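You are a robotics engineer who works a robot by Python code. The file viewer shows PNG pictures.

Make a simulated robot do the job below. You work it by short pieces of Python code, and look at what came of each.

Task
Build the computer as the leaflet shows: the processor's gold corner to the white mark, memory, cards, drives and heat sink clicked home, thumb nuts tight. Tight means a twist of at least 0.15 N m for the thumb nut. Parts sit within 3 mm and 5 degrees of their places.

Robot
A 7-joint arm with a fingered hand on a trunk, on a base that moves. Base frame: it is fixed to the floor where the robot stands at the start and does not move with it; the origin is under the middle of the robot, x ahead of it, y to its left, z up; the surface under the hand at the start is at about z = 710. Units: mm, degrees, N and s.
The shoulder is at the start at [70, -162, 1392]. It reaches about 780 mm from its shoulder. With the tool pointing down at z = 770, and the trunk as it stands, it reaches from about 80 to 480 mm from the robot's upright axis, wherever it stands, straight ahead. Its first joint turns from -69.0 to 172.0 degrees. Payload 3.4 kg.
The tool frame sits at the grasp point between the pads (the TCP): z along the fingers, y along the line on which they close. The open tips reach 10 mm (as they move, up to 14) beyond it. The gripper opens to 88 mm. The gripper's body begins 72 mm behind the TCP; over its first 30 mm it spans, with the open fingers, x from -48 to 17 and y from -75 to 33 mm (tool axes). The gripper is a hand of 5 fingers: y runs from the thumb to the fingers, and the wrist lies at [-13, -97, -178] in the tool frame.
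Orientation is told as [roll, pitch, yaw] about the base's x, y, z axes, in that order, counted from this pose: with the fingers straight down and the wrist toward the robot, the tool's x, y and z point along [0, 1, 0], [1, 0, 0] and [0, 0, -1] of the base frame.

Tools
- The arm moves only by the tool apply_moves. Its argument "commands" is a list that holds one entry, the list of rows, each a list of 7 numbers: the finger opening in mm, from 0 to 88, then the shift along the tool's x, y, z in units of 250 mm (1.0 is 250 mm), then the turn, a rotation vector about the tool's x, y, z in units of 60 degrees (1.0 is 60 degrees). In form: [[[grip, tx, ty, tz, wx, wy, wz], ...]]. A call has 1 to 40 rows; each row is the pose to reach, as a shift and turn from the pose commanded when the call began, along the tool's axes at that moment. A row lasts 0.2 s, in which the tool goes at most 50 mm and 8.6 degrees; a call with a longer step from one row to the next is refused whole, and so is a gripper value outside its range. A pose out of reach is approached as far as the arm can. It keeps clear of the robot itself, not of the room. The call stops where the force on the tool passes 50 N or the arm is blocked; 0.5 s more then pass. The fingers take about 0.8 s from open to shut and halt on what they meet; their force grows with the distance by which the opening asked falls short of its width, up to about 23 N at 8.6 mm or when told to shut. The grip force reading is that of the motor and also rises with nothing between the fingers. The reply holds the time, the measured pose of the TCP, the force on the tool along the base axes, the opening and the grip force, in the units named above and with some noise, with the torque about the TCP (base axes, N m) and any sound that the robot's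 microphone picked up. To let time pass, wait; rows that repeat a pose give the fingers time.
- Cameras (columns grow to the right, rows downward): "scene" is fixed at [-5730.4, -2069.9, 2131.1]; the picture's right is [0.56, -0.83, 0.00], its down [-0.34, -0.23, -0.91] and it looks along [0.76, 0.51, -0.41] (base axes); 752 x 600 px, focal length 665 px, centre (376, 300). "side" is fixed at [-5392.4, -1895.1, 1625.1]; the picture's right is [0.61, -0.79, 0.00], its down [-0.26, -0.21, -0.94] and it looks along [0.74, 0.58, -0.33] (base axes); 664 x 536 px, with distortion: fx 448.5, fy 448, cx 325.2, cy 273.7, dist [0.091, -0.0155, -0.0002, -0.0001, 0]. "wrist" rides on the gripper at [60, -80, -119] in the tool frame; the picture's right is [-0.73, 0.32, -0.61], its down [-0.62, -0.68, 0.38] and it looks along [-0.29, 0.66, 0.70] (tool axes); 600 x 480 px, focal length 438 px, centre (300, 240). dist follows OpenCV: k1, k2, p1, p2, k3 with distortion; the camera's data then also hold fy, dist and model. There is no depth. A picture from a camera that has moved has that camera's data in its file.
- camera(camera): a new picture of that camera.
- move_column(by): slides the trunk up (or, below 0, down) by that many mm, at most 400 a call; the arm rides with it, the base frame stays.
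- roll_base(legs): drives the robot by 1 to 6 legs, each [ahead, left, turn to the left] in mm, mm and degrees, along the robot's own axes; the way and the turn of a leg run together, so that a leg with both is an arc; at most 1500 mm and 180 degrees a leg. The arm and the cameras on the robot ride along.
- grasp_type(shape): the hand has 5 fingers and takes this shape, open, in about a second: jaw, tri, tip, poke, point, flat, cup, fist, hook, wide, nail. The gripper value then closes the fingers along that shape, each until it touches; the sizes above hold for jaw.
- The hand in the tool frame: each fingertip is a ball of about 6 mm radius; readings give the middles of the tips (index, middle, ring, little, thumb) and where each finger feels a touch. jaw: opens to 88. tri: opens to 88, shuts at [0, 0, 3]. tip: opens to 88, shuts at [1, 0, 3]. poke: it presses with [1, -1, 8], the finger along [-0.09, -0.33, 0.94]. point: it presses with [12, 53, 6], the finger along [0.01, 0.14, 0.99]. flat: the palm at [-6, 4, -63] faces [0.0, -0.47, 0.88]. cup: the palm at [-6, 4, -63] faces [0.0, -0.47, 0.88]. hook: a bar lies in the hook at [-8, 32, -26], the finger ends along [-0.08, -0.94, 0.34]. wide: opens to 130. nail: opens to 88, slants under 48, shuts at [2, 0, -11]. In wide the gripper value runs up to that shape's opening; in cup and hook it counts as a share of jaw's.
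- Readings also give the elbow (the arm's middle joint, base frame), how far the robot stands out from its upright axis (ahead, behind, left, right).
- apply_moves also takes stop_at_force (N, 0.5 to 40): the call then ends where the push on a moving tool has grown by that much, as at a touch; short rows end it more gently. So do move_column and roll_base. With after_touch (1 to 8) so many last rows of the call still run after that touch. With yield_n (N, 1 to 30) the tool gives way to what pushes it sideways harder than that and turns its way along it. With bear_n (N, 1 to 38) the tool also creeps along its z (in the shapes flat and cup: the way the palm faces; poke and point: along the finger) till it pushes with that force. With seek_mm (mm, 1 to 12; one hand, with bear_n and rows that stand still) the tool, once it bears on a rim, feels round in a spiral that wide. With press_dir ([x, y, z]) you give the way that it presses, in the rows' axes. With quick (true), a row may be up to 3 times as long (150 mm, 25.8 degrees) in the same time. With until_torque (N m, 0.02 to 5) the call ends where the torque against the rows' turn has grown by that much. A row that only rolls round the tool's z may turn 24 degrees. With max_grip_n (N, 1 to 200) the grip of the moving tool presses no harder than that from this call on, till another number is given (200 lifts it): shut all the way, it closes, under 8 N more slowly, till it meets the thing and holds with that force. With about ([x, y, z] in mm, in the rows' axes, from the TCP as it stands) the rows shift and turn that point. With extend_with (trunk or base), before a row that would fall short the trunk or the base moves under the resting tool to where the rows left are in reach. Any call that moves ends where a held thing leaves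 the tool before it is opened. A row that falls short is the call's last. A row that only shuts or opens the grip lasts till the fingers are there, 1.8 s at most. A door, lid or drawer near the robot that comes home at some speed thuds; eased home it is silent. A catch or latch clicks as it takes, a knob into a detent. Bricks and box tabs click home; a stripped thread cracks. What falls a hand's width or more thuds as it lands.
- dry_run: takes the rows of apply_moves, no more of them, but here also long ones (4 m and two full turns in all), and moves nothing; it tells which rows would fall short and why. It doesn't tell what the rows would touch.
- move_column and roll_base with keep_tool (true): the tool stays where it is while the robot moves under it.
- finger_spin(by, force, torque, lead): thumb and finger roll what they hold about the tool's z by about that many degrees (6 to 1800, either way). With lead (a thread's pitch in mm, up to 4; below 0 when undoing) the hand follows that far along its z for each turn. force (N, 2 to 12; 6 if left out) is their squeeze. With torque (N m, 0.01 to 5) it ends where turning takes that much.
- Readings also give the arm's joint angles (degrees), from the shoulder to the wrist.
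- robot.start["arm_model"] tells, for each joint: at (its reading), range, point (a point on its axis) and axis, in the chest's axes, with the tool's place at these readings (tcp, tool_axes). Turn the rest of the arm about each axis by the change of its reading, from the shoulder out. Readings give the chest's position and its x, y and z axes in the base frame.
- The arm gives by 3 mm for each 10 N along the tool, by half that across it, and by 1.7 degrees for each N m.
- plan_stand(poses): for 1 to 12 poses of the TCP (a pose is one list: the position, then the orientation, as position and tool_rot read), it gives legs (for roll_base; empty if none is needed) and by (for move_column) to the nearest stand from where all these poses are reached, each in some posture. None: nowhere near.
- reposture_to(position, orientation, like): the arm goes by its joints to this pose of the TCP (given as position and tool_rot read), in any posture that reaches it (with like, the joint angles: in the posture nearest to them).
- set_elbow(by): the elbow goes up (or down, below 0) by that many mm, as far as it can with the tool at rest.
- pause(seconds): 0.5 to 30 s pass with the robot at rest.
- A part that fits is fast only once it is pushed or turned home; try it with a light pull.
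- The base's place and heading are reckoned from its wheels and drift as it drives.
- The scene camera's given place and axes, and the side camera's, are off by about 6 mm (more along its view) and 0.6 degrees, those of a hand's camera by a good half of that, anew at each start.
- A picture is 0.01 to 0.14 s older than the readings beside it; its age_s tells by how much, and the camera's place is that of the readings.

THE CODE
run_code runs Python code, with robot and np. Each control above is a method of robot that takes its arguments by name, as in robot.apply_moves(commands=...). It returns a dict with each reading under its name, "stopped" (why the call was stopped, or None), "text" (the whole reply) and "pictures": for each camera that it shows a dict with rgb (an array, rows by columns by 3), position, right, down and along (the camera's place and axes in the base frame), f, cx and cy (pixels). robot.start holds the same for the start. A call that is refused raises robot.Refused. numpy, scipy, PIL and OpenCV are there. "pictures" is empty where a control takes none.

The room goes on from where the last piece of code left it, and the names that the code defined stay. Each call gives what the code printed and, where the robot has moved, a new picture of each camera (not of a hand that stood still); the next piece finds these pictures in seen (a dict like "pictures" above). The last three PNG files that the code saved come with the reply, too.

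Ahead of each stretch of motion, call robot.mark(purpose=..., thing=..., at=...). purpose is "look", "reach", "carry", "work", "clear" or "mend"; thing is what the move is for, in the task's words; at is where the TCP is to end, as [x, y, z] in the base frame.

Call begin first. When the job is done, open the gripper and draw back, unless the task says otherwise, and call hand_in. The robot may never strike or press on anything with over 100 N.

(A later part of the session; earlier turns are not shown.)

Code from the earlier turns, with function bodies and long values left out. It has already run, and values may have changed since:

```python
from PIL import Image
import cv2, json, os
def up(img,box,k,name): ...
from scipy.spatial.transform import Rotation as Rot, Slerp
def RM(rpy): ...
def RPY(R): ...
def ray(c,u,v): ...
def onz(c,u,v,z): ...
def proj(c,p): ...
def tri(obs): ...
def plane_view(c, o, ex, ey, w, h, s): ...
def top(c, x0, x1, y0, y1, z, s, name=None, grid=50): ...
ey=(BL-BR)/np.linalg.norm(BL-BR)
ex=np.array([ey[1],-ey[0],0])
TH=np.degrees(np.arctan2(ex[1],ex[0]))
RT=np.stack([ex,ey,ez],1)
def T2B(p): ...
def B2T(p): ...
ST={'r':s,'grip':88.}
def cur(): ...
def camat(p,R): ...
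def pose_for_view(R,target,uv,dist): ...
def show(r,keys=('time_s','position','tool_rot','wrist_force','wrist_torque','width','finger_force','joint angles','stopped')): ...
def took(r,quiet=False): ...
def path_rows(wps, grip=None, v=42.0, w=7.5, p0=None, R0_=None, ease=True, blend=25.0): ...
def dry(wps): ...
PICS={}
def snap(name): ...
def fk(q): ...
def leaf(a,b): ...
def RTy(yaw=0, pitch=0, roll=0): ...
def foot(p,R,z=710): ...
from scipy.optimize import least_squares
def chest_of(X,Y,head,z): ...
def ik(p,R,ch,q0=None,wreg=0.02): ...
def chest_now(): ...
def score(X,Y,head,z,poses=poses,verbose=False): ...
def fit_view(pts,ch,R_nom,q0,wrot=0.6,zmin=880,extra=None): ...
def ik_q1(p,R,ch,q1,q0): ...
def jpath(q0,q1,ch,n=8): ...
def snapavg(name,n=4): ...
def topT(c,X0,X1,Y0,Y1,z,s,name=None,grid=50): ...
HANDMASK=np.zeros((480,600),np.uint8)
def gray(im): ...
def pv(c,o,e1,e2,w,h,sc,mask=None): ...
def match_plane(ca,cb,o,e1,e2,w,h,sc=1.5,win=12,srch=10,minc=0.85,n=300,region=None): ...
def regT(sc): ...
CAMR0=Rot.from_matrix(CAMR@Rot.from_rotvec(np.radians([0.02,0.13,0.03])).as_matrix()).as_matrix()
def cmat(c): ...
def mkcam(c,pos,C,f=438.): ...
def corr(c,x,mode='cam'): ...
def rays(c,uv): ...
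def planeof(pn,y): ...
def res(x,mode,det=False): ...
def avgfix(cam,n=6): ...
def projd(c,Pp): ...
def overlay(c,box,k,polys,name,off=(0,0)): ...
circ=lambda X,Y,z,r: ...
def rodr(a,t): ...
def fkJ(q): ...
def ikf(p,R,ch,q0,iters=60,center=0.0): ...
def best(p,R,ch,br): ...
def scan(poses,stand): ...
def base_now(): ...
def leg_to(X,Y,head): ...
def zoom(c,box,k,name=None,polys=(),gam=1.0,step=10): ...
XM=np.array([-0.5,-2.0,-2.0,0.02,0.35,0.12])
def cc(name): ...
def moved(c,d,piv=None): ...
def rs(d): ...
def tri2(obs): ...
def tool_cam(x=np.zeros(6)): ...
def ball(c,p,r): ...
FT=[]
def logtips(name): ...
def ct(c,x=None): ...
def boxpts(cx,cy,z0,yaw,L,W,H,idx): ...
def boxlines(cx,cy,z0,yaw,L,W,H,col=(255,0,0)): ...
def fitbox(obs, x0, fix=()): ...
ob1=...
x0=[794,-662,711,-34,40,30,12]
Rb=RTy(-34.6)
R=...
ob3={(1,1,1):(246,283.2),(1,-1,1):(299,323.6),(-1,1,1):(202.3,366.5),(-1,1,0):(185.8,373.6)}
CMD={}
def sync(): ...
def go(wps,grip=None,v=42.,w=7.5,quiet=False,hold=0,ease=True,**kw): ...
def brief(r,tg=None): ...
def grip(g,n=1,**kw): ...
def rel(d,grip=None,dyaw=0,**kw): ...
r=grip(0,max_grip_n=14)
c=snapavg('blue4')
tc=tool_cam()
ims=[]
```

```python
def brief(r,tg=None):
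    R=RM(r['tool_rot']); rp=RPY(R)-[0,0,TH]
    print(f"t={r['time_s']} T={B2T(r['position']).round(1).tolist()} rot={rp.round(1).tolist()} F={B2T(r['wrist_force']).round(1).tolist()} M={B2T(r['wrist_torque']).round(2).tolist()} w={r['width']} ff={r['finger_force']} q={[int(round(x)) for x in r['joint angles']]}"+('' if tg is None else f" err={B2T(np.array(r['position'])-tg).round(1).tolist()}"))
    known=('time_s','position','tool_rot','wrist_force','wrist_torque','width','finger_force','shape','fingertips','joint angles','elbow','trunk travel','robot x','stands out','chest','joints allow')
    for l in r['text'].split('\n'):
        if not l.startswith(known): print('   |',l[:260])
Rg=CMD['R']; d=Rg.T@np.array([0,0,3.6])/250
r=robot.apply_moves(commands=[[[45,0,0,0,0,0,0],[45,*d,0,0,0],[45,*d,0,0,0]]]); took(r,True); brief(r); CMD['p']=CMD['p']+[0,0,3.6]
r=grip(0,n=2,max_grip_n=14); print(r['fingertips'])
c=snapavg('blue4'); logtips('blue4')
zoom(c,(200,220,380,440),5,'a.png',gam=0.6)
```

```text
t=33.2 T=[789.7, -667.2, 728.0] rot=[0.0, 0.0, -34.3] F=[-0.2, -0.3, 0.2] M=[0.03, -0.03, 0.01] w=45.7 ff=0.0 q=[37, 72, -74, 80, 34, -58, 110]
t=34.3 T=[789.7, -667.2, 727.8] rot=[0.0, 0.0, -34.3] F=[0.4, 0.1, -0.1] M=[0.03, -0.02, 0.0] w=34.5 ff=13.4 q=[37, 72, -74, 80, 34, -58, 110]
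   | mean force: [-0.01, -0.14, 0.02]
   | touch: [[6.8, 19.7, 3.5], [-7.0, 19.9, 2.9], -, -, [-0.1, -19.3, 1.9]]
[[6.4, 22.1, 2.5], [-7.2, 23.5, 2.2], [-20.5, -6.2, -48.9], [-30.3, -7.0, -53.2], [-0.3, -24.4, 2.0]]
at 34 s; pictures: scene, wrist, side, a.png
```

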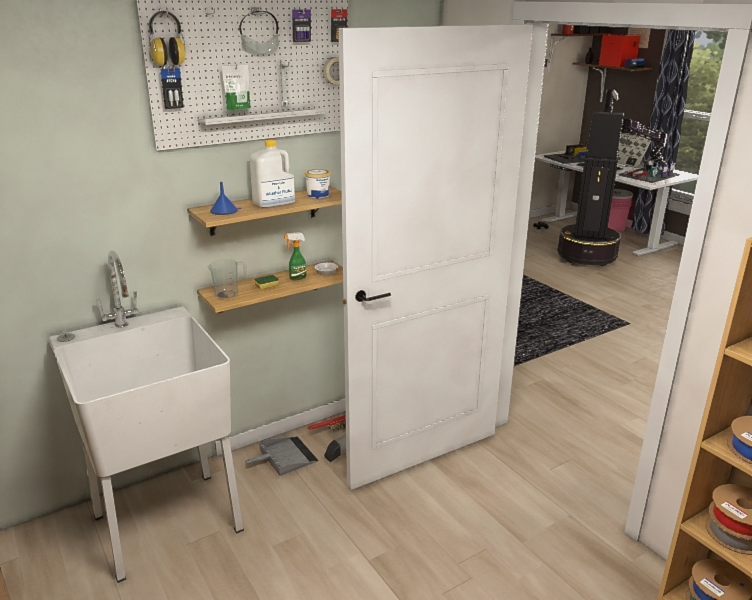

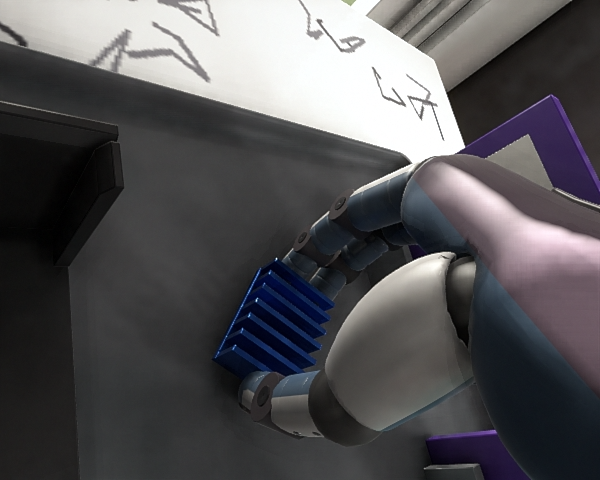

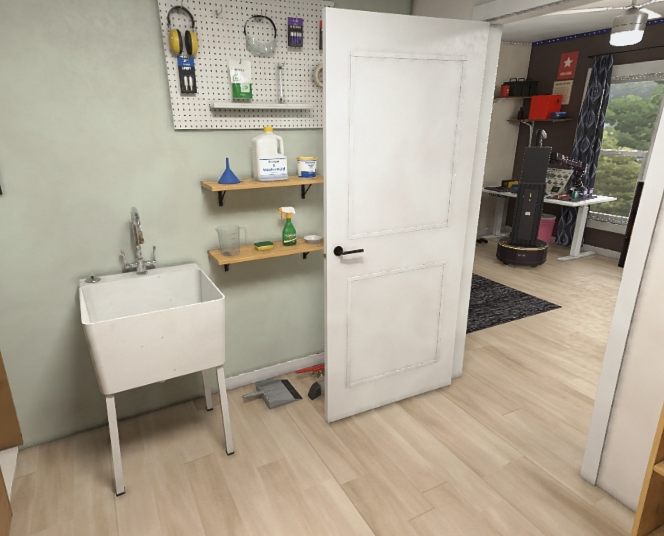

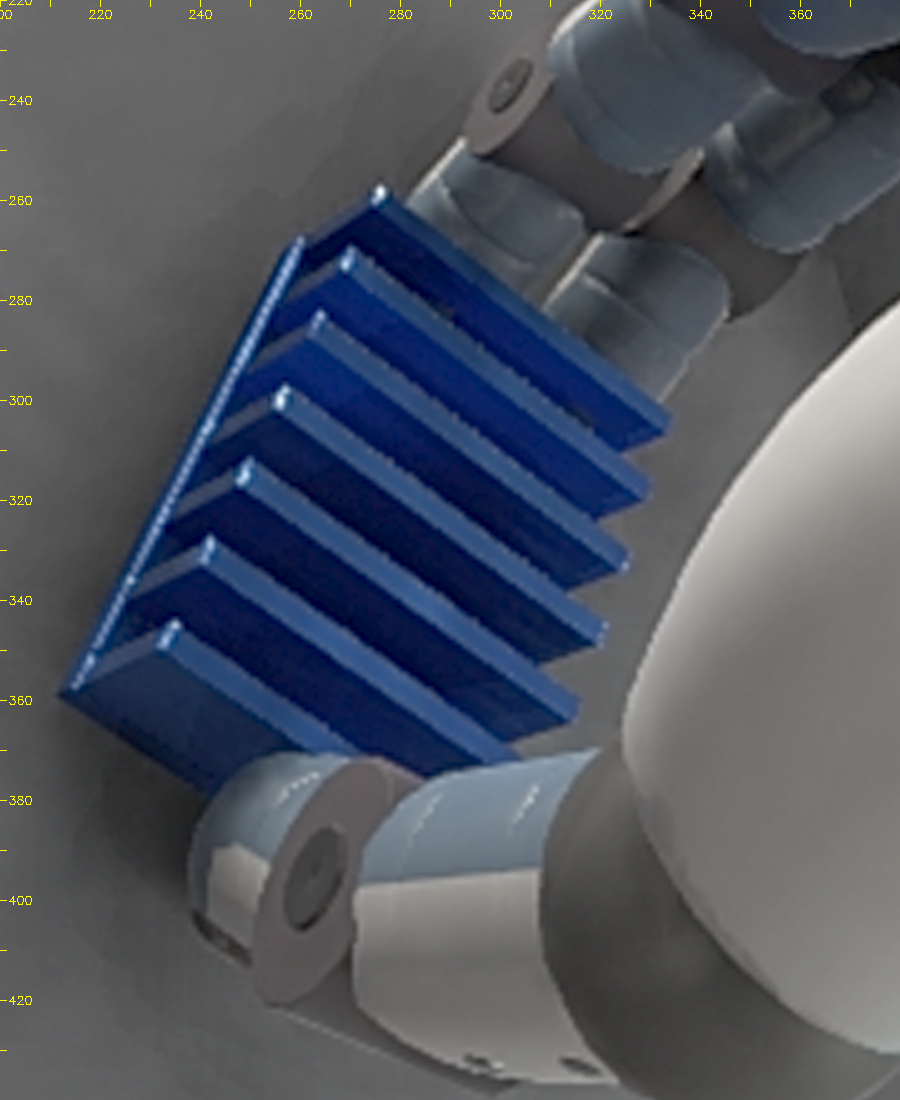

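```python
def toolT(x=np.zeros(6)):
    # camera for a tool at T-origin with yaw 0 (so boxes can be fitted in "hand" coordinates: X=tool y, Y=tool x, z=-tool z)
    t=tool_cam(x); R=RTy(0); return mkcam(t,R@t['position'],R@cmat(t))
obh={(1,1,1):(276.3,256.6),(1,-1,1):(335,304.4),(-1,1,1):(232,349),(-1,1,0):(211.2,358.8)}
fitbox([(toolT(),obh)],[0,0,-13,0,40,30.3,13.8],fix=(4,5,6)); fitbox([(toolT(),obh)],[0,0,-13.4,0,40,30.3,13.8],fix=(2,))
fitbox([(toolT(XM),obh)],[0,0,-13,0,40,30.3,13.8],fix=(4,5,6))
for k in('blue3','blue4'):
    c=PICS[k];R=RM(c['rot']); print(k,B2T(c['position']).round(1),B2T(c['tcp']).round(1),(R.T@(c['position']-c['tcp'])).round(2))
mm=match_plane(cc('blue3'),cc('blue4'),T2B([1100,-500,712]),-ey,-ex,400,210,sc=2,srch=10); print(len(mm),np.median([B2T(k[3]-k[2]) for k in mm],0))
mm=match_plane(cc('blue2'),cc('blue3'),T2B([1100,-500,712]),-ey,-ex,400,210,sc=2,srch=10); print(len(mm),np.median([B2T(k[3]-k[2]) for k in mm],0))
def dry(wps,v=42.,w=7.5):
    r=robot.dry_run(commands=[path_rows(wps,None,v,w,CMD['p'],CMD['R'])]); print(r['text'].split('fingertips')[0]); return r
wps=[(T2B([789,-666,790]),CMD['R']),(T2B([770,-660,850]),RTy(-25)),(T2B([520,-300,870]),RTy(70)),(T2B([444,-187,830]),RTy(90)),(T2B([444,-187,775]),RTy(90))]
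dry(wps)
```

```text
[-2.000e-02  1.390e+00 -1.554e+01  8.000e-01  4.000e+01  3.030e+01
  1.380e+01] rms 0.42
[ -1.35   2.33 -13.4    1.14  39.06  30.13  13.76] rms 0.32
[  0.05   3.09 -12.88   0.57  40.    30.3   13.8 ] rms 0.37
blue3 [ 756.7 -569.7  844. ] [ 787.9 -666.4  724.7] [  62.3   -80.15 -119.44]
blue4 [ 757.3 -570.9  847.2] [ 789.7 -667.2  727.8] [  61.2   -81.05 -119.4 ]
46 [ 0.31295067 -1.44338964  0.        ]
46 [0.34170882 1.41557766 0.        ]
every row is in reach
at 34 s; pictures: scene, wrist, side
```

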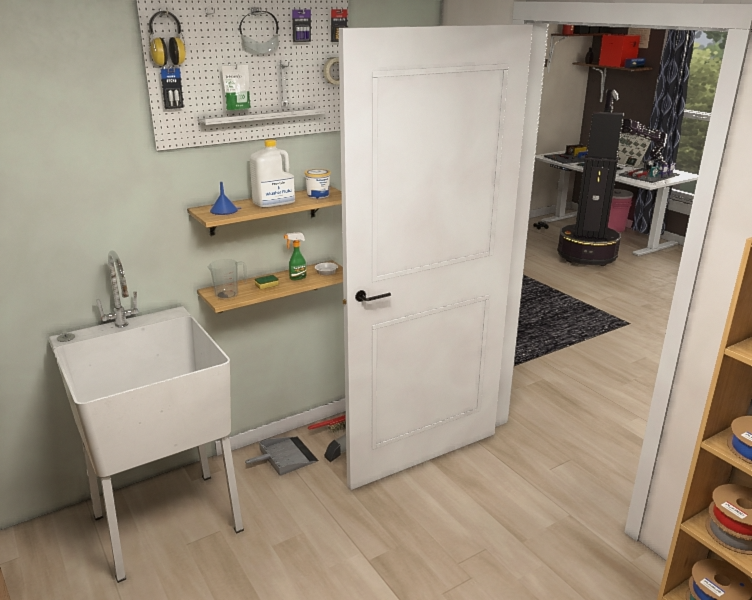

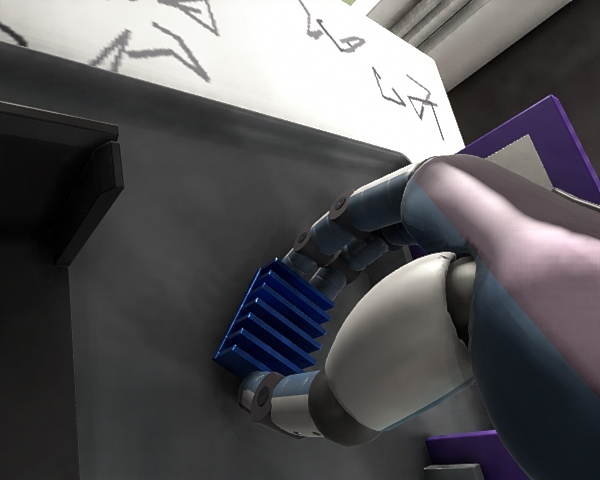

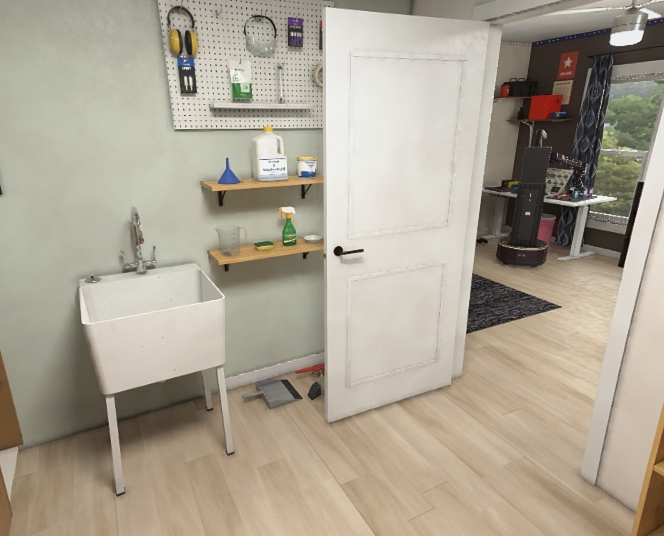

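```python
XT=XM.copy()
def go(wps,grip=None,v=42.,w=7.5,quiet=False,hold=0,ease=True,**kw):
    rows=path_rows(wps,grip,v,w,CMD['p'],CMD['R'],ease)
    rows+=[rows[-1]]*hold
    r=robot.apply_moves(commands=[rows],**kw); ST['grip']=rows[-1][0]
    took(r,True); l=np.array(rows[-1]); pe=CMD['p']+CMD['R']@l[1:4]*250; Re=CMD['R']@Rot.from_rotvec(np.radians(l[4:]*60)).as_matrix()
    if any(k in kw for k in('yield_n','seek_mm','extend_with')) or 'short' in r['text'] or (r['stopped'] and "row's line" not in r['stopped']): sync()
    elif 'bear_n' in kw:
        z=Re[:,2]; CMD['p']=pe+z*((np.array(r['position'])-pe)@z); CMD['R']=Re
    elif r['stopped']:
        a=CMD['p'] if len(wps)==1 else np.asarray(wps[-2][0]); d=(pe-a)/max(1e-6,np.linalg.norm(pe-a)); CMD['p']=a+d*((np.array(r['position'])-a)@d)
        CMD['R']=Re if Rot.from_matrix(Re.T@CMD['R']).magnitude()<0.02 else RM(r['tool_rot'])
    else: CMD['p']=pe; CMD['R']=Re
    if not quiet: brief(r,CMD['p'])
    return r
def snapavg(name,n=4):
    cs=[robot.camera(camera='wrist')['pictures']['wrist'] for i in range(n)]
    c=dict(cs[-1]); c['rgb']=np.clip(np.mean([x['rgb'].astype(float) for x in cs[1:]],0).round(),0,255).astype(np.uint8)
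    c['tcp']=np.array(ST['r']['position']); c['rot']=ST['r']['tool_rot']; c['cp']=CMD['p'].copy(); c['cR']=CMD['R'].copy(); c['tips']=np.array(ST['r']['fingertips']); PICS[name]=c; return c
def cm(c,x=None):
    if isinstance(c,str): c=PICS[c]
    t=tool_cam(XT if x is None else x); return mkcam(c,c['cp']+c['cR']@t['position'],c['cR']@cmat(t))
robot.mark(purpose='carry',thing='chipset heat sink (blue)',at=T2B([444,-187,735]).tolist())
go(wps[:3]+[(T2B([450,-200,835]),RTy(90))],hold=1)
c=snapavg('bd2')
go([wps[4]],hold=1)
c=snapavg('bd3')
topT(cm('bd2'),400,660,-300,-20,720,3.5,'a.png')
zoom(c,(100,180,380,480),4,'b.png',gam=0.6)
```

```text
t=39.5 T=[449.0, -201.9, 836.6] rot=[0.2, 0.0, 90.0] F=[-0.3, -0.1, 0.2] M=[0.01, 0.0, 0.0] w=32.3 ff=14.0 q=[58, 30, -82, 112, 41, -61, 35] err=[-1.0, -1.9, 1.6]
   | touch: [[6.7, 20.9, 3.2], [-7.1, 19.9, 4.6], -, -, [1.2, -20.4, 2.6]]
t=40.4 T=[443.3, -190.1, 774.8] rot=[0.2, 0.0, 90.1] F=[-0.7, -0.2, -0.3] M=[0.02, -0.04, -0.01] w=32.6 ff=13.8 q=[52, 26, -84, 102, 36, -54, 33] err=[-0.7, -3.1, -0.2]
   | touch: [[6.6, 20.6, 4.0], [-7.5, 20.5, 4.2], -, -, [0.0, -19.7, 2.1]]
at 40 s; pictures: scene, wrist, side, a.png, b.png
```

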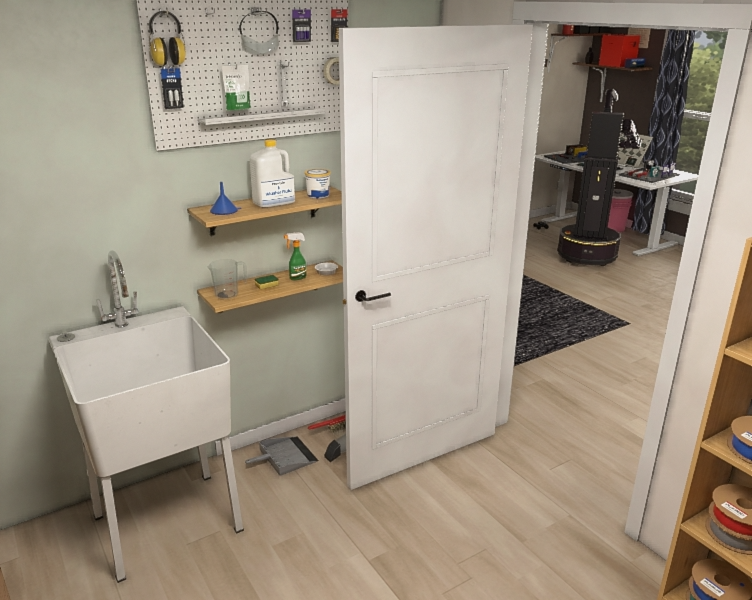

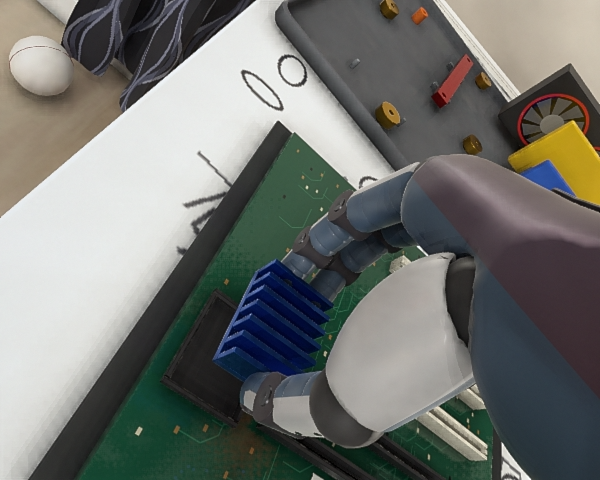

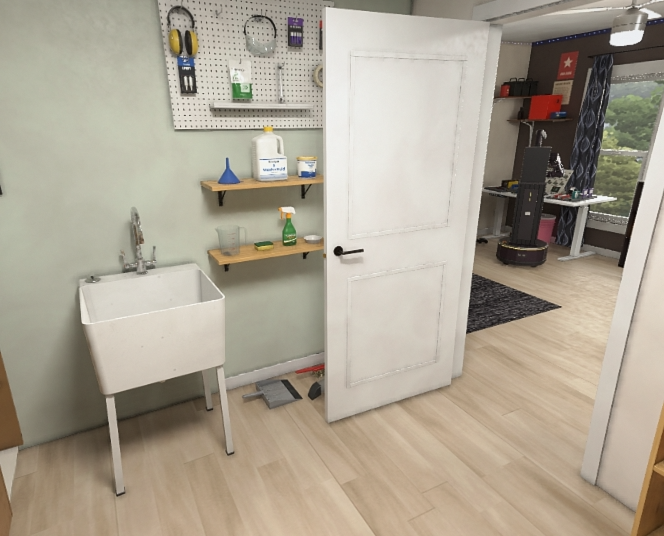

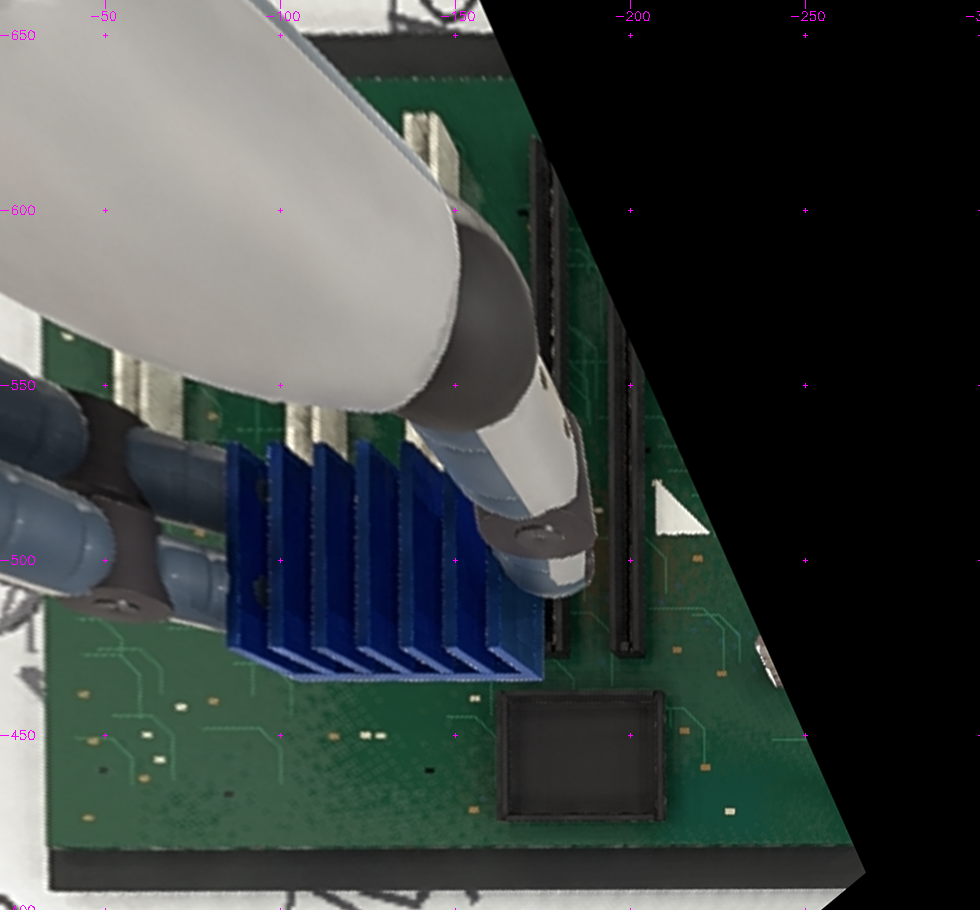

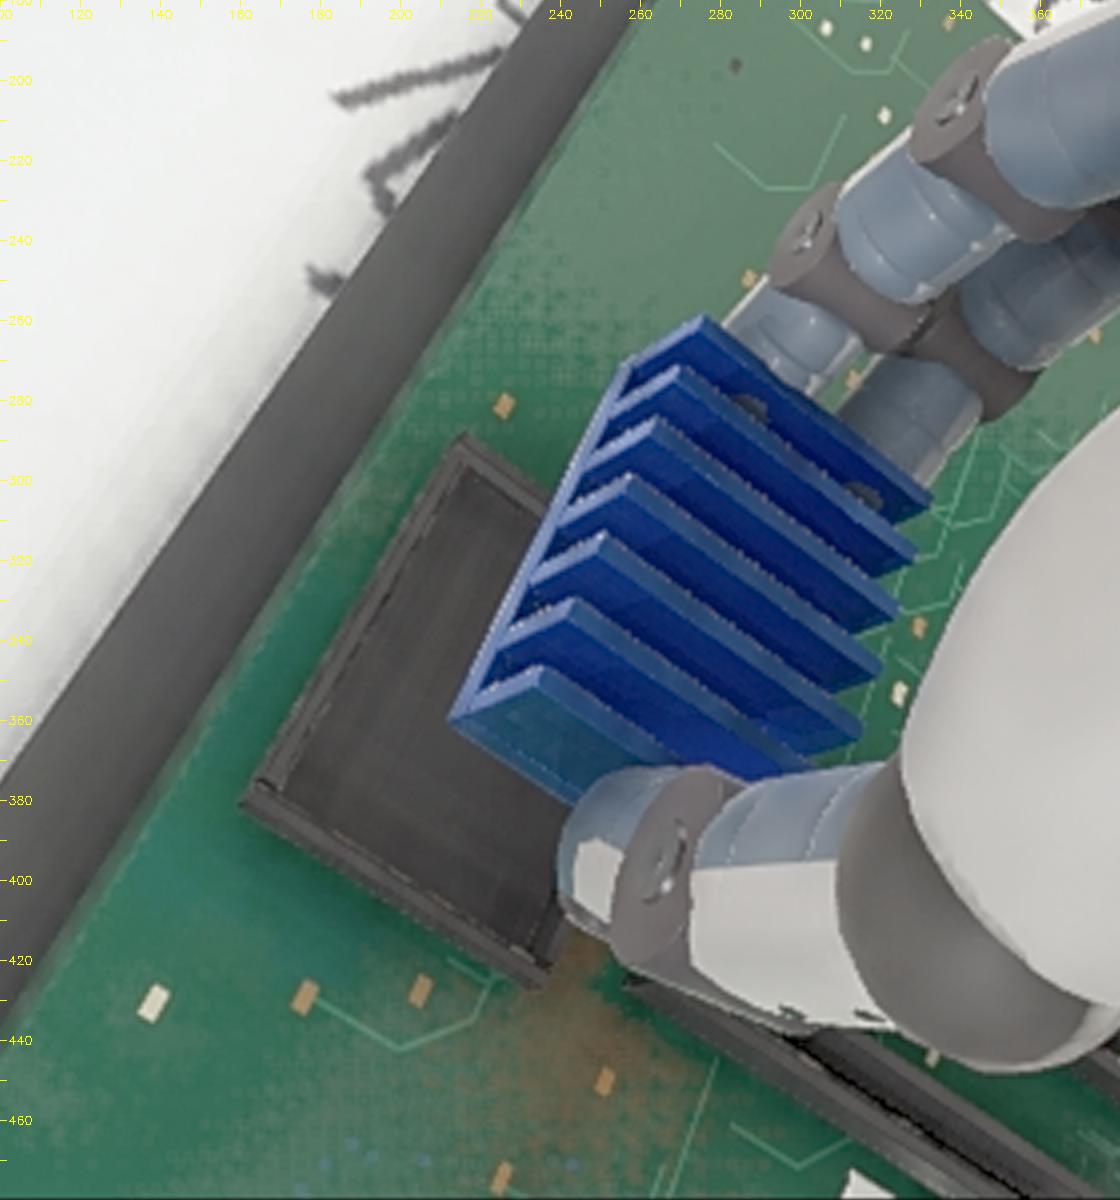

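```python
def mkmask(extra=()):
    m=HANDMASK.copy()
    for pl in extra: cv2.fillPoly(m,[np.array(pl,np.int32)],0)
    return m
HELD_S=[(205,360),(250,265),(290,225),(335,185),(400,165),(420,300),(400,455),(300,450),(232,415),(232,385)]
for k in('bd2','bd3'): PICS[k]['mask']=mkmask([HELD_S])
# flat board region (exclude raised things), in approx table coordinates
def regB(sc,o=(636,-40),w=290,h=220,cam=None):
    m=np.ones((int(h*sc),int(w*sc)),bool)
    def cut(X0,X1,Y0,Y1): m[max(0,int((o[0]-X1)*sc)):int((o[0]-X0)*sc),max(0,int((o[1]-Y1)*sc)):int((o[1]-Y0)*sc)]=False
    cut(520,628,-80,-54);cut(520,628,-126,-102);cut(520,628,-158,-135);cut(472,622,-208,-172);cut(472,622,-315,-280);cut(519,570,-270,-218);cut(424,464,-214,-162);cut(426,440,-325,-260);cut(462,476,-250,-230);cut(612,636,-250,-230)
    return m
cams0={'start':cc('start'),'board1':cc('board1'),'bd2':cm('bd2'),'bd3':cm('bd3')}
BM=[]
ks=list(cams0)
for i,a in enumerate(ks):
    for b in ks[i+1:]:
        mm=match_plane(cams0[a],cams0[b],T2B([636,-40,721]),-ey,-ex,290,220,sc=3,win=9,srch=22,minc=0.8,region=regB(3))
        if len(mm)>2:
            d=np.array([B2T(x[3]-x[2]) for x in mm]); md=np.median(d,0); ok=np.linalg.norm(d-md,axis=1)<2
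            print(a,b,len(mm),ok.sum(),md.round(2),d[ok].std(0).round(2)); BM+=[(a,b,'board',np.array([np.r_[x[0],x[1]] for x,k in zip(mm,ok) if k]))]
for a,b in[('bd2','bd3'),('board1','bd2'),('board1','bd3')]:
    mm=match_plane(cams0[a],cams0[b],T2B([640,30,713]),-ey,-ex,330,290,sc=3,win=12,srch=22,minc=0.85,region=np.pad(np.zeros((int(245*3),int(270*3)),bool),((0,135),(180,0)),constant_values=True))
    if len(mm)>2:
        d=np.array([B2T(x[3]-x[2]) for x in mm]); md=np.median(d,0); ok=np.linalg.norm(d-md,axis=1)<2
        print('table',a,b,len(mm),ok.sum(),md.round(2),d[ok].std(0).round(2)); BM+=[(a,b,'table',np.array([np.r_[x[0],x[1]] for x,k in zip(mm,ok) if k]))]
```

```text
start board1 71 55 [ 0.49 -0.4   0.  ] [0.21 0.29 0.  ]
board1 bd2 36 35 [-2.45  0.33  0.  ] [0.35 0.2  0.  ]
board1 bd3 14 10 [-2.15  4.49  0.  ] [0.13 0.59 0.  ]
bd2 bd3 11 11 [0.25 2.71 0.  ] [0.15 1.08 0.  ]
table bd2 bd3 6 5 [-0.66  2.18  0.  ] [0.05 0.13 0.  ]
table board1 bd2 4 4 [-3.12  0.11  0.  ] [0.85 0.48 0.  ]
at 40 s; pictures: none, as the robot has not moved
```

```python
def perturb(c,d):
    # d: shift in table axes (mm), rotation vector in table axes (deg) about the camera
    Rd=Rot.from_rotvec(RT@np.radians(d[3:6])).as_matrix(); return mkcam(c,c['position']+T2B(d[:3]),Rd@cmat(c))
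def avgcam(name,x=None):
    # mean of camera data and TCP reading
    x=XT if x is None else x; a=corr(PICS[name],x,'cam'); b=corr(PICS[name],x,'tcp')
    return mkcam(a,(a['position']+b['position'])/2,Rot.from_matrix([cmat(a),cmat(b)]).mean().as_matrix())
def ba(ks,BM,old=('start','board1'),x0=None,verbose=True):
    n=len(ks)
    def cams_of(x):
        out={}
        for i,k in enumerate(ks):
            c=perturb(avgcam(k,x[:6]),x[11+6*i:17+6*i])
            if k in old: c=moved(c,x[8:11],T2B([540,-200,0]))
            out[k]=c
        return out
    def f(x):
        C=cams_of(x); out=[]
        for a,b,pn,g in BM:
            z=x[6] if pn=='board' else x[7]
            d=rays(C[a],g[:,:2]); Pp=C[a]['position']+d*((z-C[a]['position'][2])/d[:,2])[:,None]
            out.append((proj(C[b],Pp)-g[:,2:]).ravel()/0.25)
        pr=x[11:].reshape(n,6)/[1,1,1,.12,.12,.12]
        return np.r_[np.concatenate(out),pr.ravel(),(x[:6]-XM)/[1.5,1,1,.3,.3,.3],x[8:11]/[8,8,0.6]]
    if x0 is None: x0=np.r_[XT,721,713,0,0,0,np.zeros(6*n)]
    o=least_squares(f,x0,loss='soft_l1'); x=o.x
    if verbose:
        print('mount',x[:6].round(2),'zb,zt',x[6:8].round(2),'drift',x[8:11].round(2),'med res px',(np.median(np.abs(o.fun[:-6*n-9]))*0.25).round(2))
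        for i,k in enumerate(ks): print(k,x[11+6*i:17+6*i].round(2))
    return x,cams_of(x)
xb,CB=ba(ks,BM)
for k in('bd2','bd3'): print(k,B2T(CB[k]['position']-cm(k,xb[:6])['position']).round(2))
ims=[topT(CB[k],415,475,-225,-150,xb[6]+3,7,None,grid=10) for k in('board1','bd2','bd3')]
ims=[(255*(i/255.)**0.55).astype(np.uint8) for i in ims]
Image.fromarray(np.hstack(ims)).save('a.png')
zoom(PICS['bd3'],(150,275,260,435),7,'b.png',gam=0.5)
```

```text
mount [-0.54 -2.04 -1.98  0.16  0.36  0.18] zb,zt [725.59 710.02] drift [-3.58 -1.3   0.19] med res px 0.08
start [ 0.13 -0.04 -0.2  -0.02 -0.01  0.02]
board1 [-0.18  0.02  0.23  0.1  -0.03 -0.  ]
bd2 [-0.05 -0.39 -0.02 -0.03 -0.04  0.01]
bd3 [ 0.1   0.41 -0.02 -0.04  0.08 -0.01]
bd2 [-0.75 -1.43  1.65]
bd3 [ 0.1  -2.44 -0.01]
at 40 s; pictures: a.png, b.png
```

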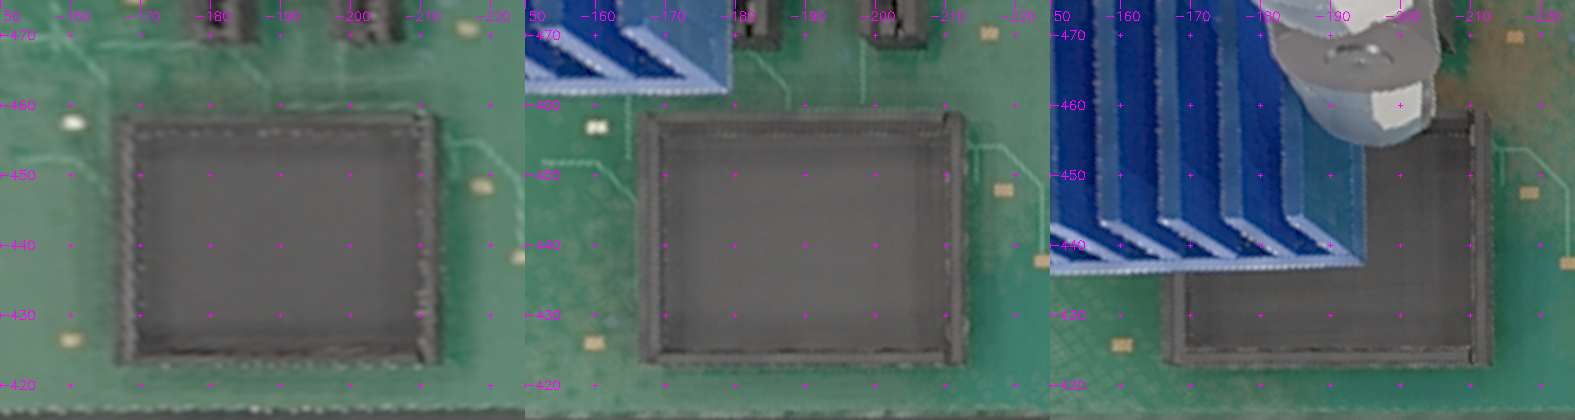

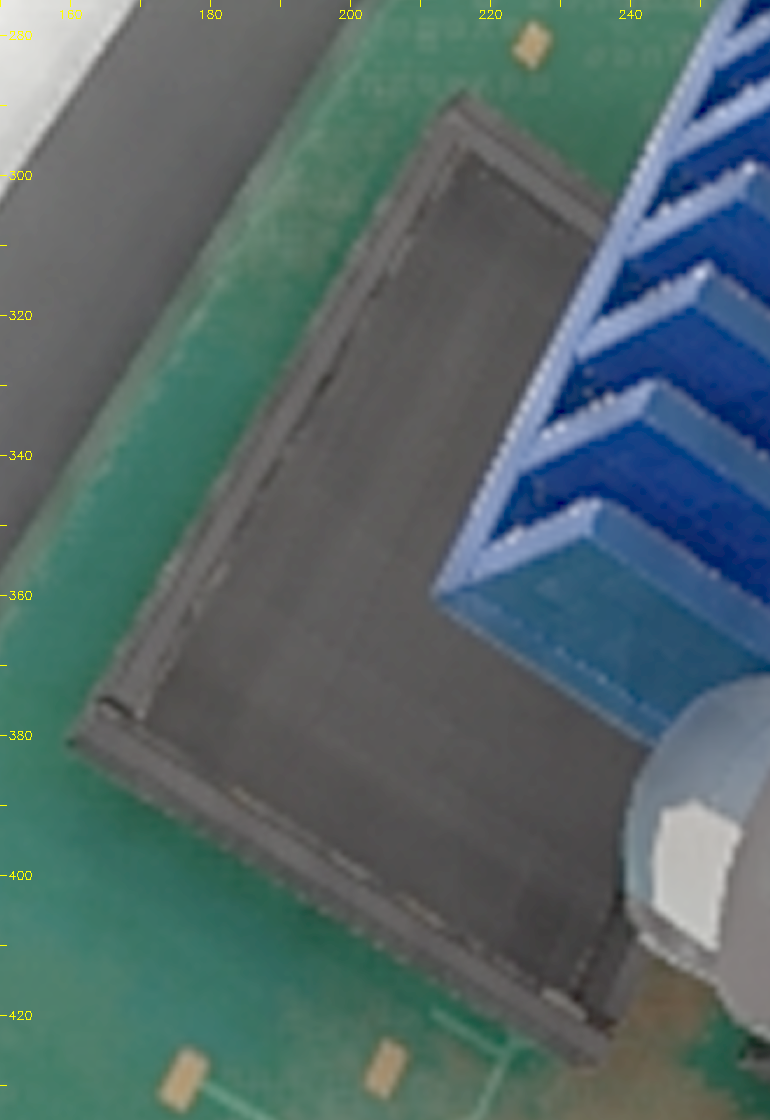

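```python
XT=xb[:6].copy(); ZB=xb[6]
np.set_printoptions(suppress=True,linewidth=160)
obh={(1,1,1):(276.2,258.4),(1,-1,1):(333.5,304.2),(-1,1,1):(232.6,350.2),(-1,1,0):(211.8,359.8)}
xh=fitbox([(CB['bd3'],obh)],[441,-190,762,90,40,30,14],fix=(4,5,6))
fitbox([(toolT(XT),obh)],[0,0,-13,0,40,30,14],fix=(4,5,6))
zoom(CB['bd3'],(150,240,350,440),5,'a.png',gam=0.5,polys=boxlines(*xh)+boxlines(440.8,-189.5,ZB,90,45,35,3,(255,255,0)))
print(B2T(CMD['p']))
```

```text
[ 441.08 -188.37  760.09   90.94   40.     30.     14.  ] rms 0.18
[  1.09   2.65 -14.56   0.97  40.    30.    14.  ] rms 0.2
[ 444. -187.  775.]
at 40 s; pictures: a.png
```

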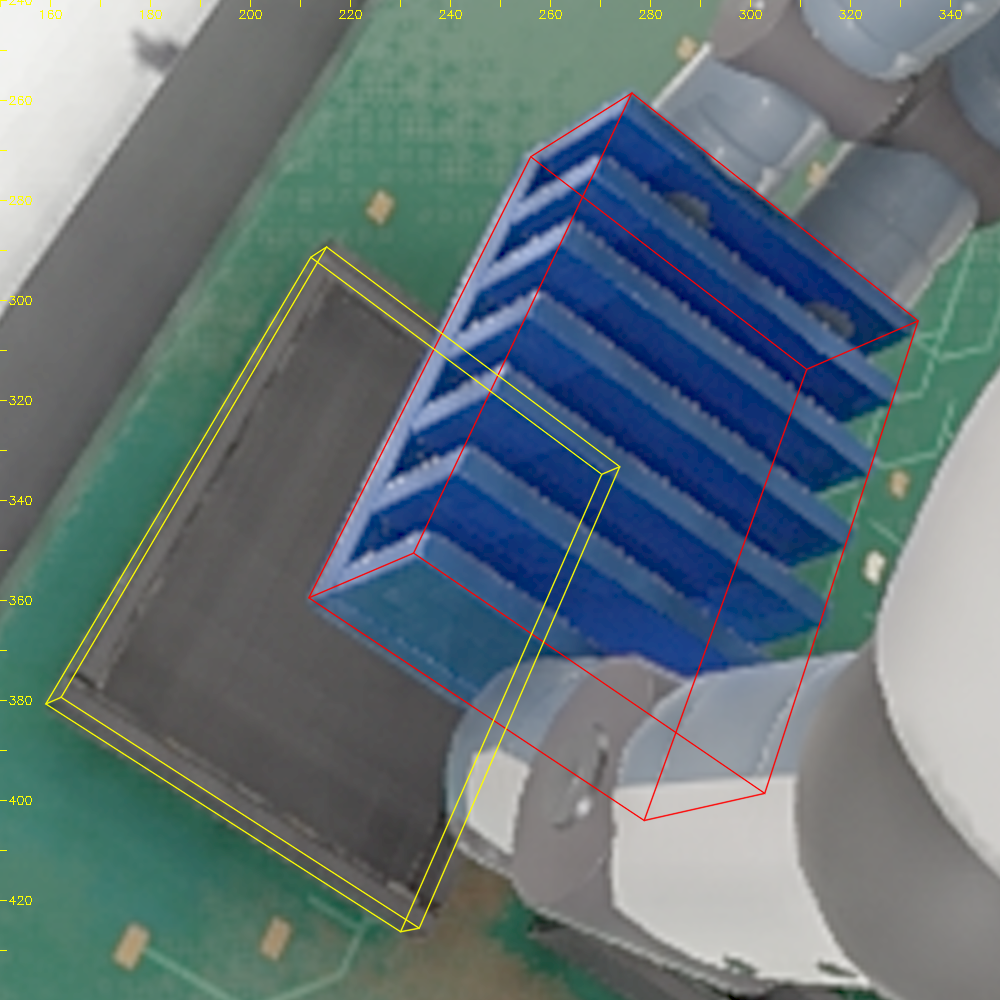

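```python
c=CB['bd2']; uv=proj(c,T2B([441,-189.5,727])).astype(int); print(uv)
zoom(c,(uv[0]-55,uv[1]-60,uv[0]+55,uv[1]+60),9,'a.png',gam=0.45)
for uv in[(159.5,380.7),(234.5,427.5),(212,291.5)]: print(B2T(onz(CB['bd3'],*uv,ZB)).round(2))
```

```text
[168 354]
[ 423.45 -211.92  725.59]
[ 460.36 -211.47  725.59]
[ 423.31 -167.08  725.59]
at 40 s; pictures: a.png
```

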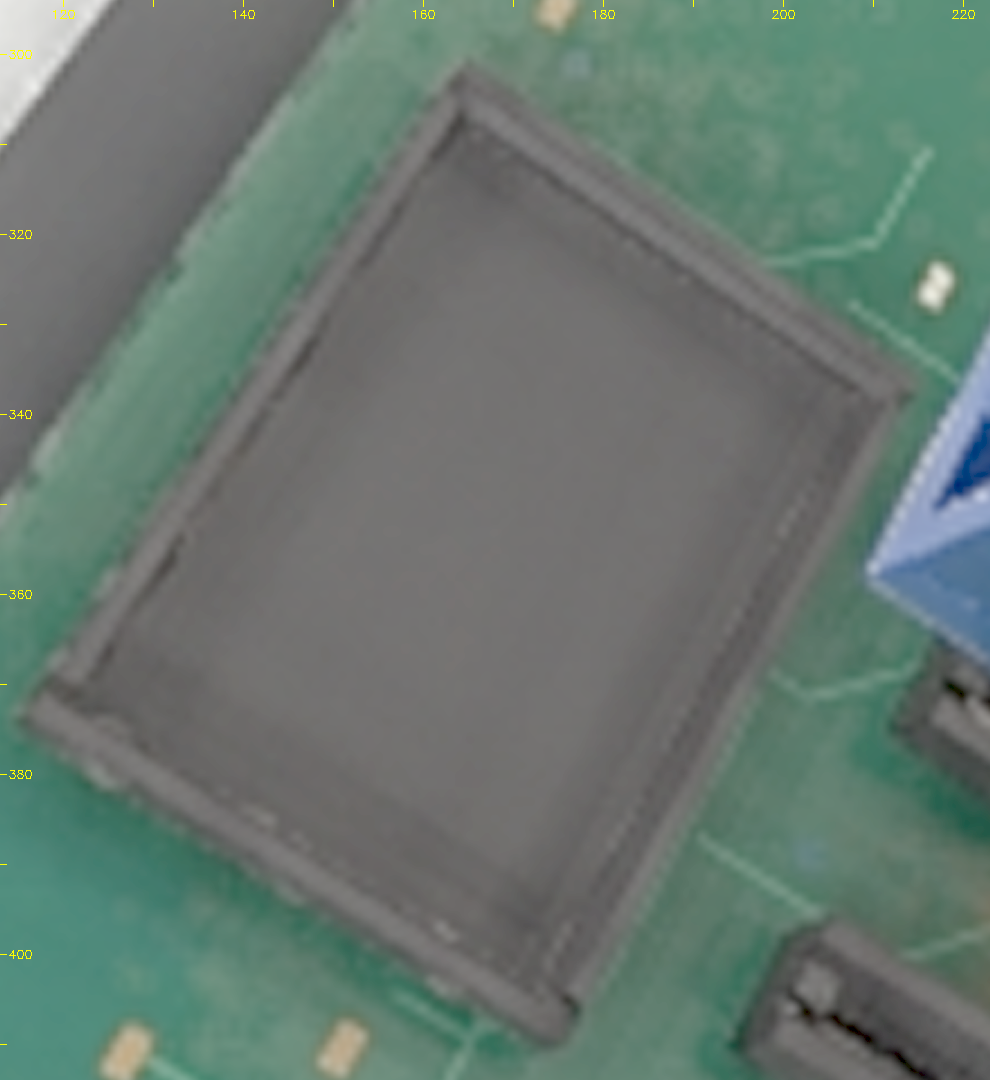

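```python
f2={(-1,1,0):(115,374),(-1,-1,0):(175,410.5),(1,1,1):(165,300.5),(1,-1,1):(215,337.5)}
f3={(-1,1,0):(159.5,380.7),(-1,-1,0):(234.5,427.5),(1,1,1):(216,288)}
xf=fitbox([(CB['bd2'],f2),(CB['bd3'],f3)],[441,-189.5,ZB,90,45,35,3],fix=(2,))
ims=[topT(CB[k],415,468,-220,-158,ZB+5,8,None,grid=10) for k in('board1','bd2','bd3')]
ims=[(255*(i/255.)**0.5).astype(np.uint8) for i in ims]
Image.fromarray(np.hstack(ims)).save('a.png')
topT(CB['board1'],410,660,-400,-30,ZB+0,3,'b.png')
```

```text
[ 441.68 -188.89  725.59   90.27   45.64   36.5     2.41] rms 0.47
at 40 s; pictures: a.png, b.png
```

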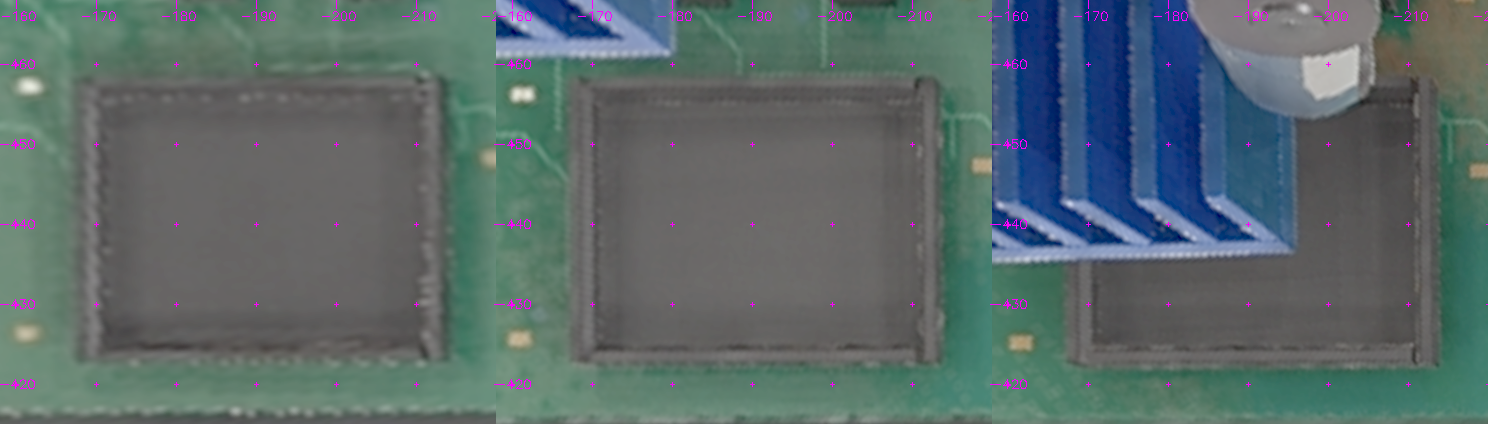

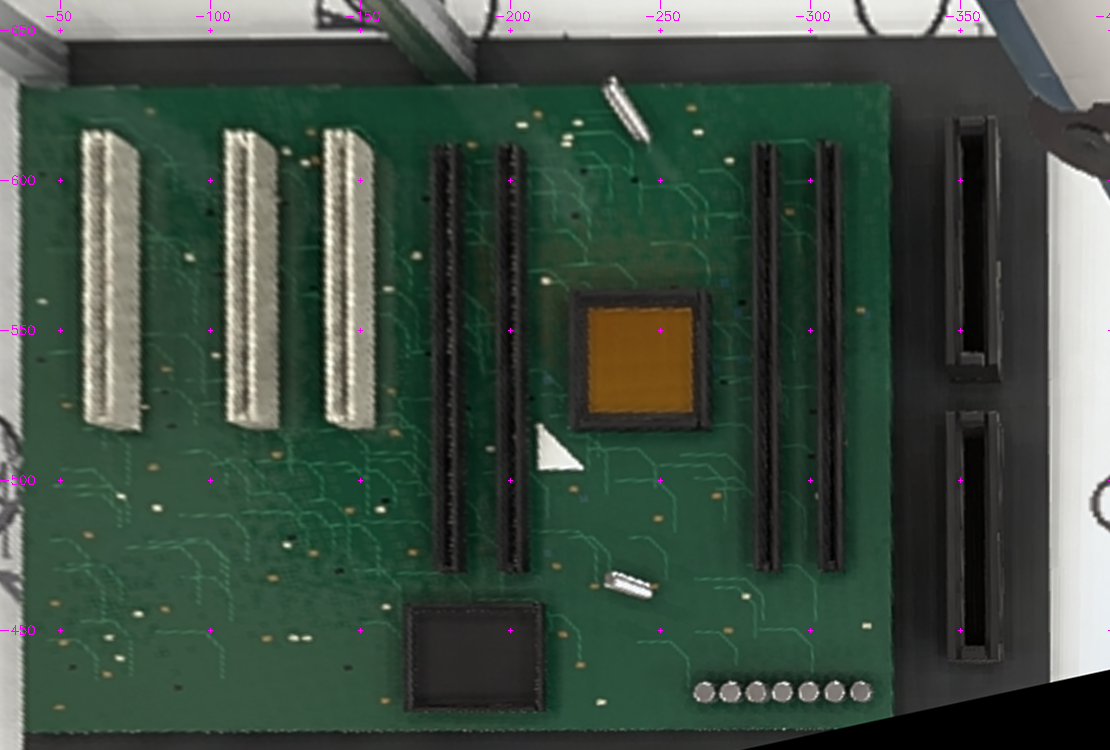

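```python
REFS=[CB['board1'],CB['bd2'],CB['start']]
DRIFT={'d':np.zeros(3)}
def regB(sc,o=(636,-38),w=290,h=220):
    m=np.ones((int(h*sc),int(w*sc)),bool)
    def cut(X0,X1,Y0,Y1): m[max(0,int((o[0]-X1)*sc)):int((o[0]-X0)*sc),max(0,int((o[1]-Y1)*sc)):int((o[1]-Y0)*sc)]=False
    for b in [(517,620,-78,-56),(517,620,-124,-103),(517,620,-156,-137),(469,614,-206,-172),(469,614,-312,-280),(516,565,-268,-219),(422,461,-213,-165),(424,435,-322,-260),(460,471,-248,-231),(610,636,-248,-230),(630,640,-330,-30),(400,419,-330,-30),(400,640,-42,-30),(400,640,-330,-324)]: cut(*b)
    return m
def loc(name,mask=None,srch=18,verbose=True,refs=None,prior=1.0,minc=0.8):
    c=PICS[name]
    if mask is not None: c['mask']=mask
    c0=moved(avgcam(name),DRIFT['d'],T2B([540,-200,0])); cur_=c0
    for it in range(2):
        Pw=[];uv=[]
        for rf in (REFS if refs is None else refs):
            mm=match_plane(rf,cur_,T2B([636,-38,ZB]),-ey,-ex,290,220,sc=3,win=9,srch=srch if it==0 else 5,minc=minc,region=regB(3))
            Pw+=[m[2] for m in mm]; uv+=[m[1] for m in mm]
        if len(Pw)<3: print('loc: too few',len(Pw)); return c0
        Pw=np.array(Pw);uv=np.array(uv)
        d=rays(cur_,uv); Q=cur_['position']+d*((ZB-cur_['position'][2])/d[:,2])[:,None]; D=(Q-Pw)[:,:2]
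        cnt=(np.linalg.norm(D[:,None]-D[None],axis=2)<1.2).sum(1); ok=np.linalg.norm(D-D[cnt.argmax()],axis=1)<2.0
        def f(x): return np.r_[(proj(perturb(c0,x),Pw[ok])-uv[ok]).ravel()/0.35,x/np.array([prior,prior,0.7,.12,.12,.15*prior])]
        o=least_squares(f,np.zeros(6),loss='soft_l1'); cur_=perturb(c0,o.x)
    if verbose: print('loc',name,'n',ok.sum(),'/',len(ok),'d',o.x.round(2),'res',(np.median(np.abs(o.fun[:-6]))*0.35).round(2))
    c['loc']=cur_; return cur_
def tcp_of(cam):
    t=tool_cam(XT); R=cmat(cam)@cmat(t).T; return cam['position']-R@t['position'],R
rel([0.5,-0.6,-27],dyaw=-0.7,v=15,hold=1)
c=snapavg('bd4'); L=loc('bd4',mkmask([HELD_S]))
xh=fitbox([(L,obh)],[441,-190,733,90,40,30,14],fix=(4,5,6))
zoom(L,(170,230,370,430),5,'a.png',gam=0.5,polys=boxlines(*xh)+boxlines(*xf,(255,255,0)))
```

```text
t=41.3 T=[443.8, -191.0, 747.7] rot=[0.2, -0.1, 89.5] F=[0.2, 0.5, 0.3] M=[-0.03, -0.01, -0.02] w=32.6 ff=13.4 q=[49, 25, -84, 99, 33, -51, 32] err=[-0.7, -3.4, -0.3]
   | touch: [[6.1, 19.9, 3.6], [-8.6, 19.9, 3.4], -, -, [0.5, -19.3, 2.1]]
loc bd4 n 37 / 37 d [ 0.91 -0.63  0.52 -0.01 -0.04  0.02] res 0.08
[ 442.13 -190.17  734.17   90.41   40.     30.     14.  ] rms 0.17
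at 41 s; pictures: scene, wrist, side, a.png
```

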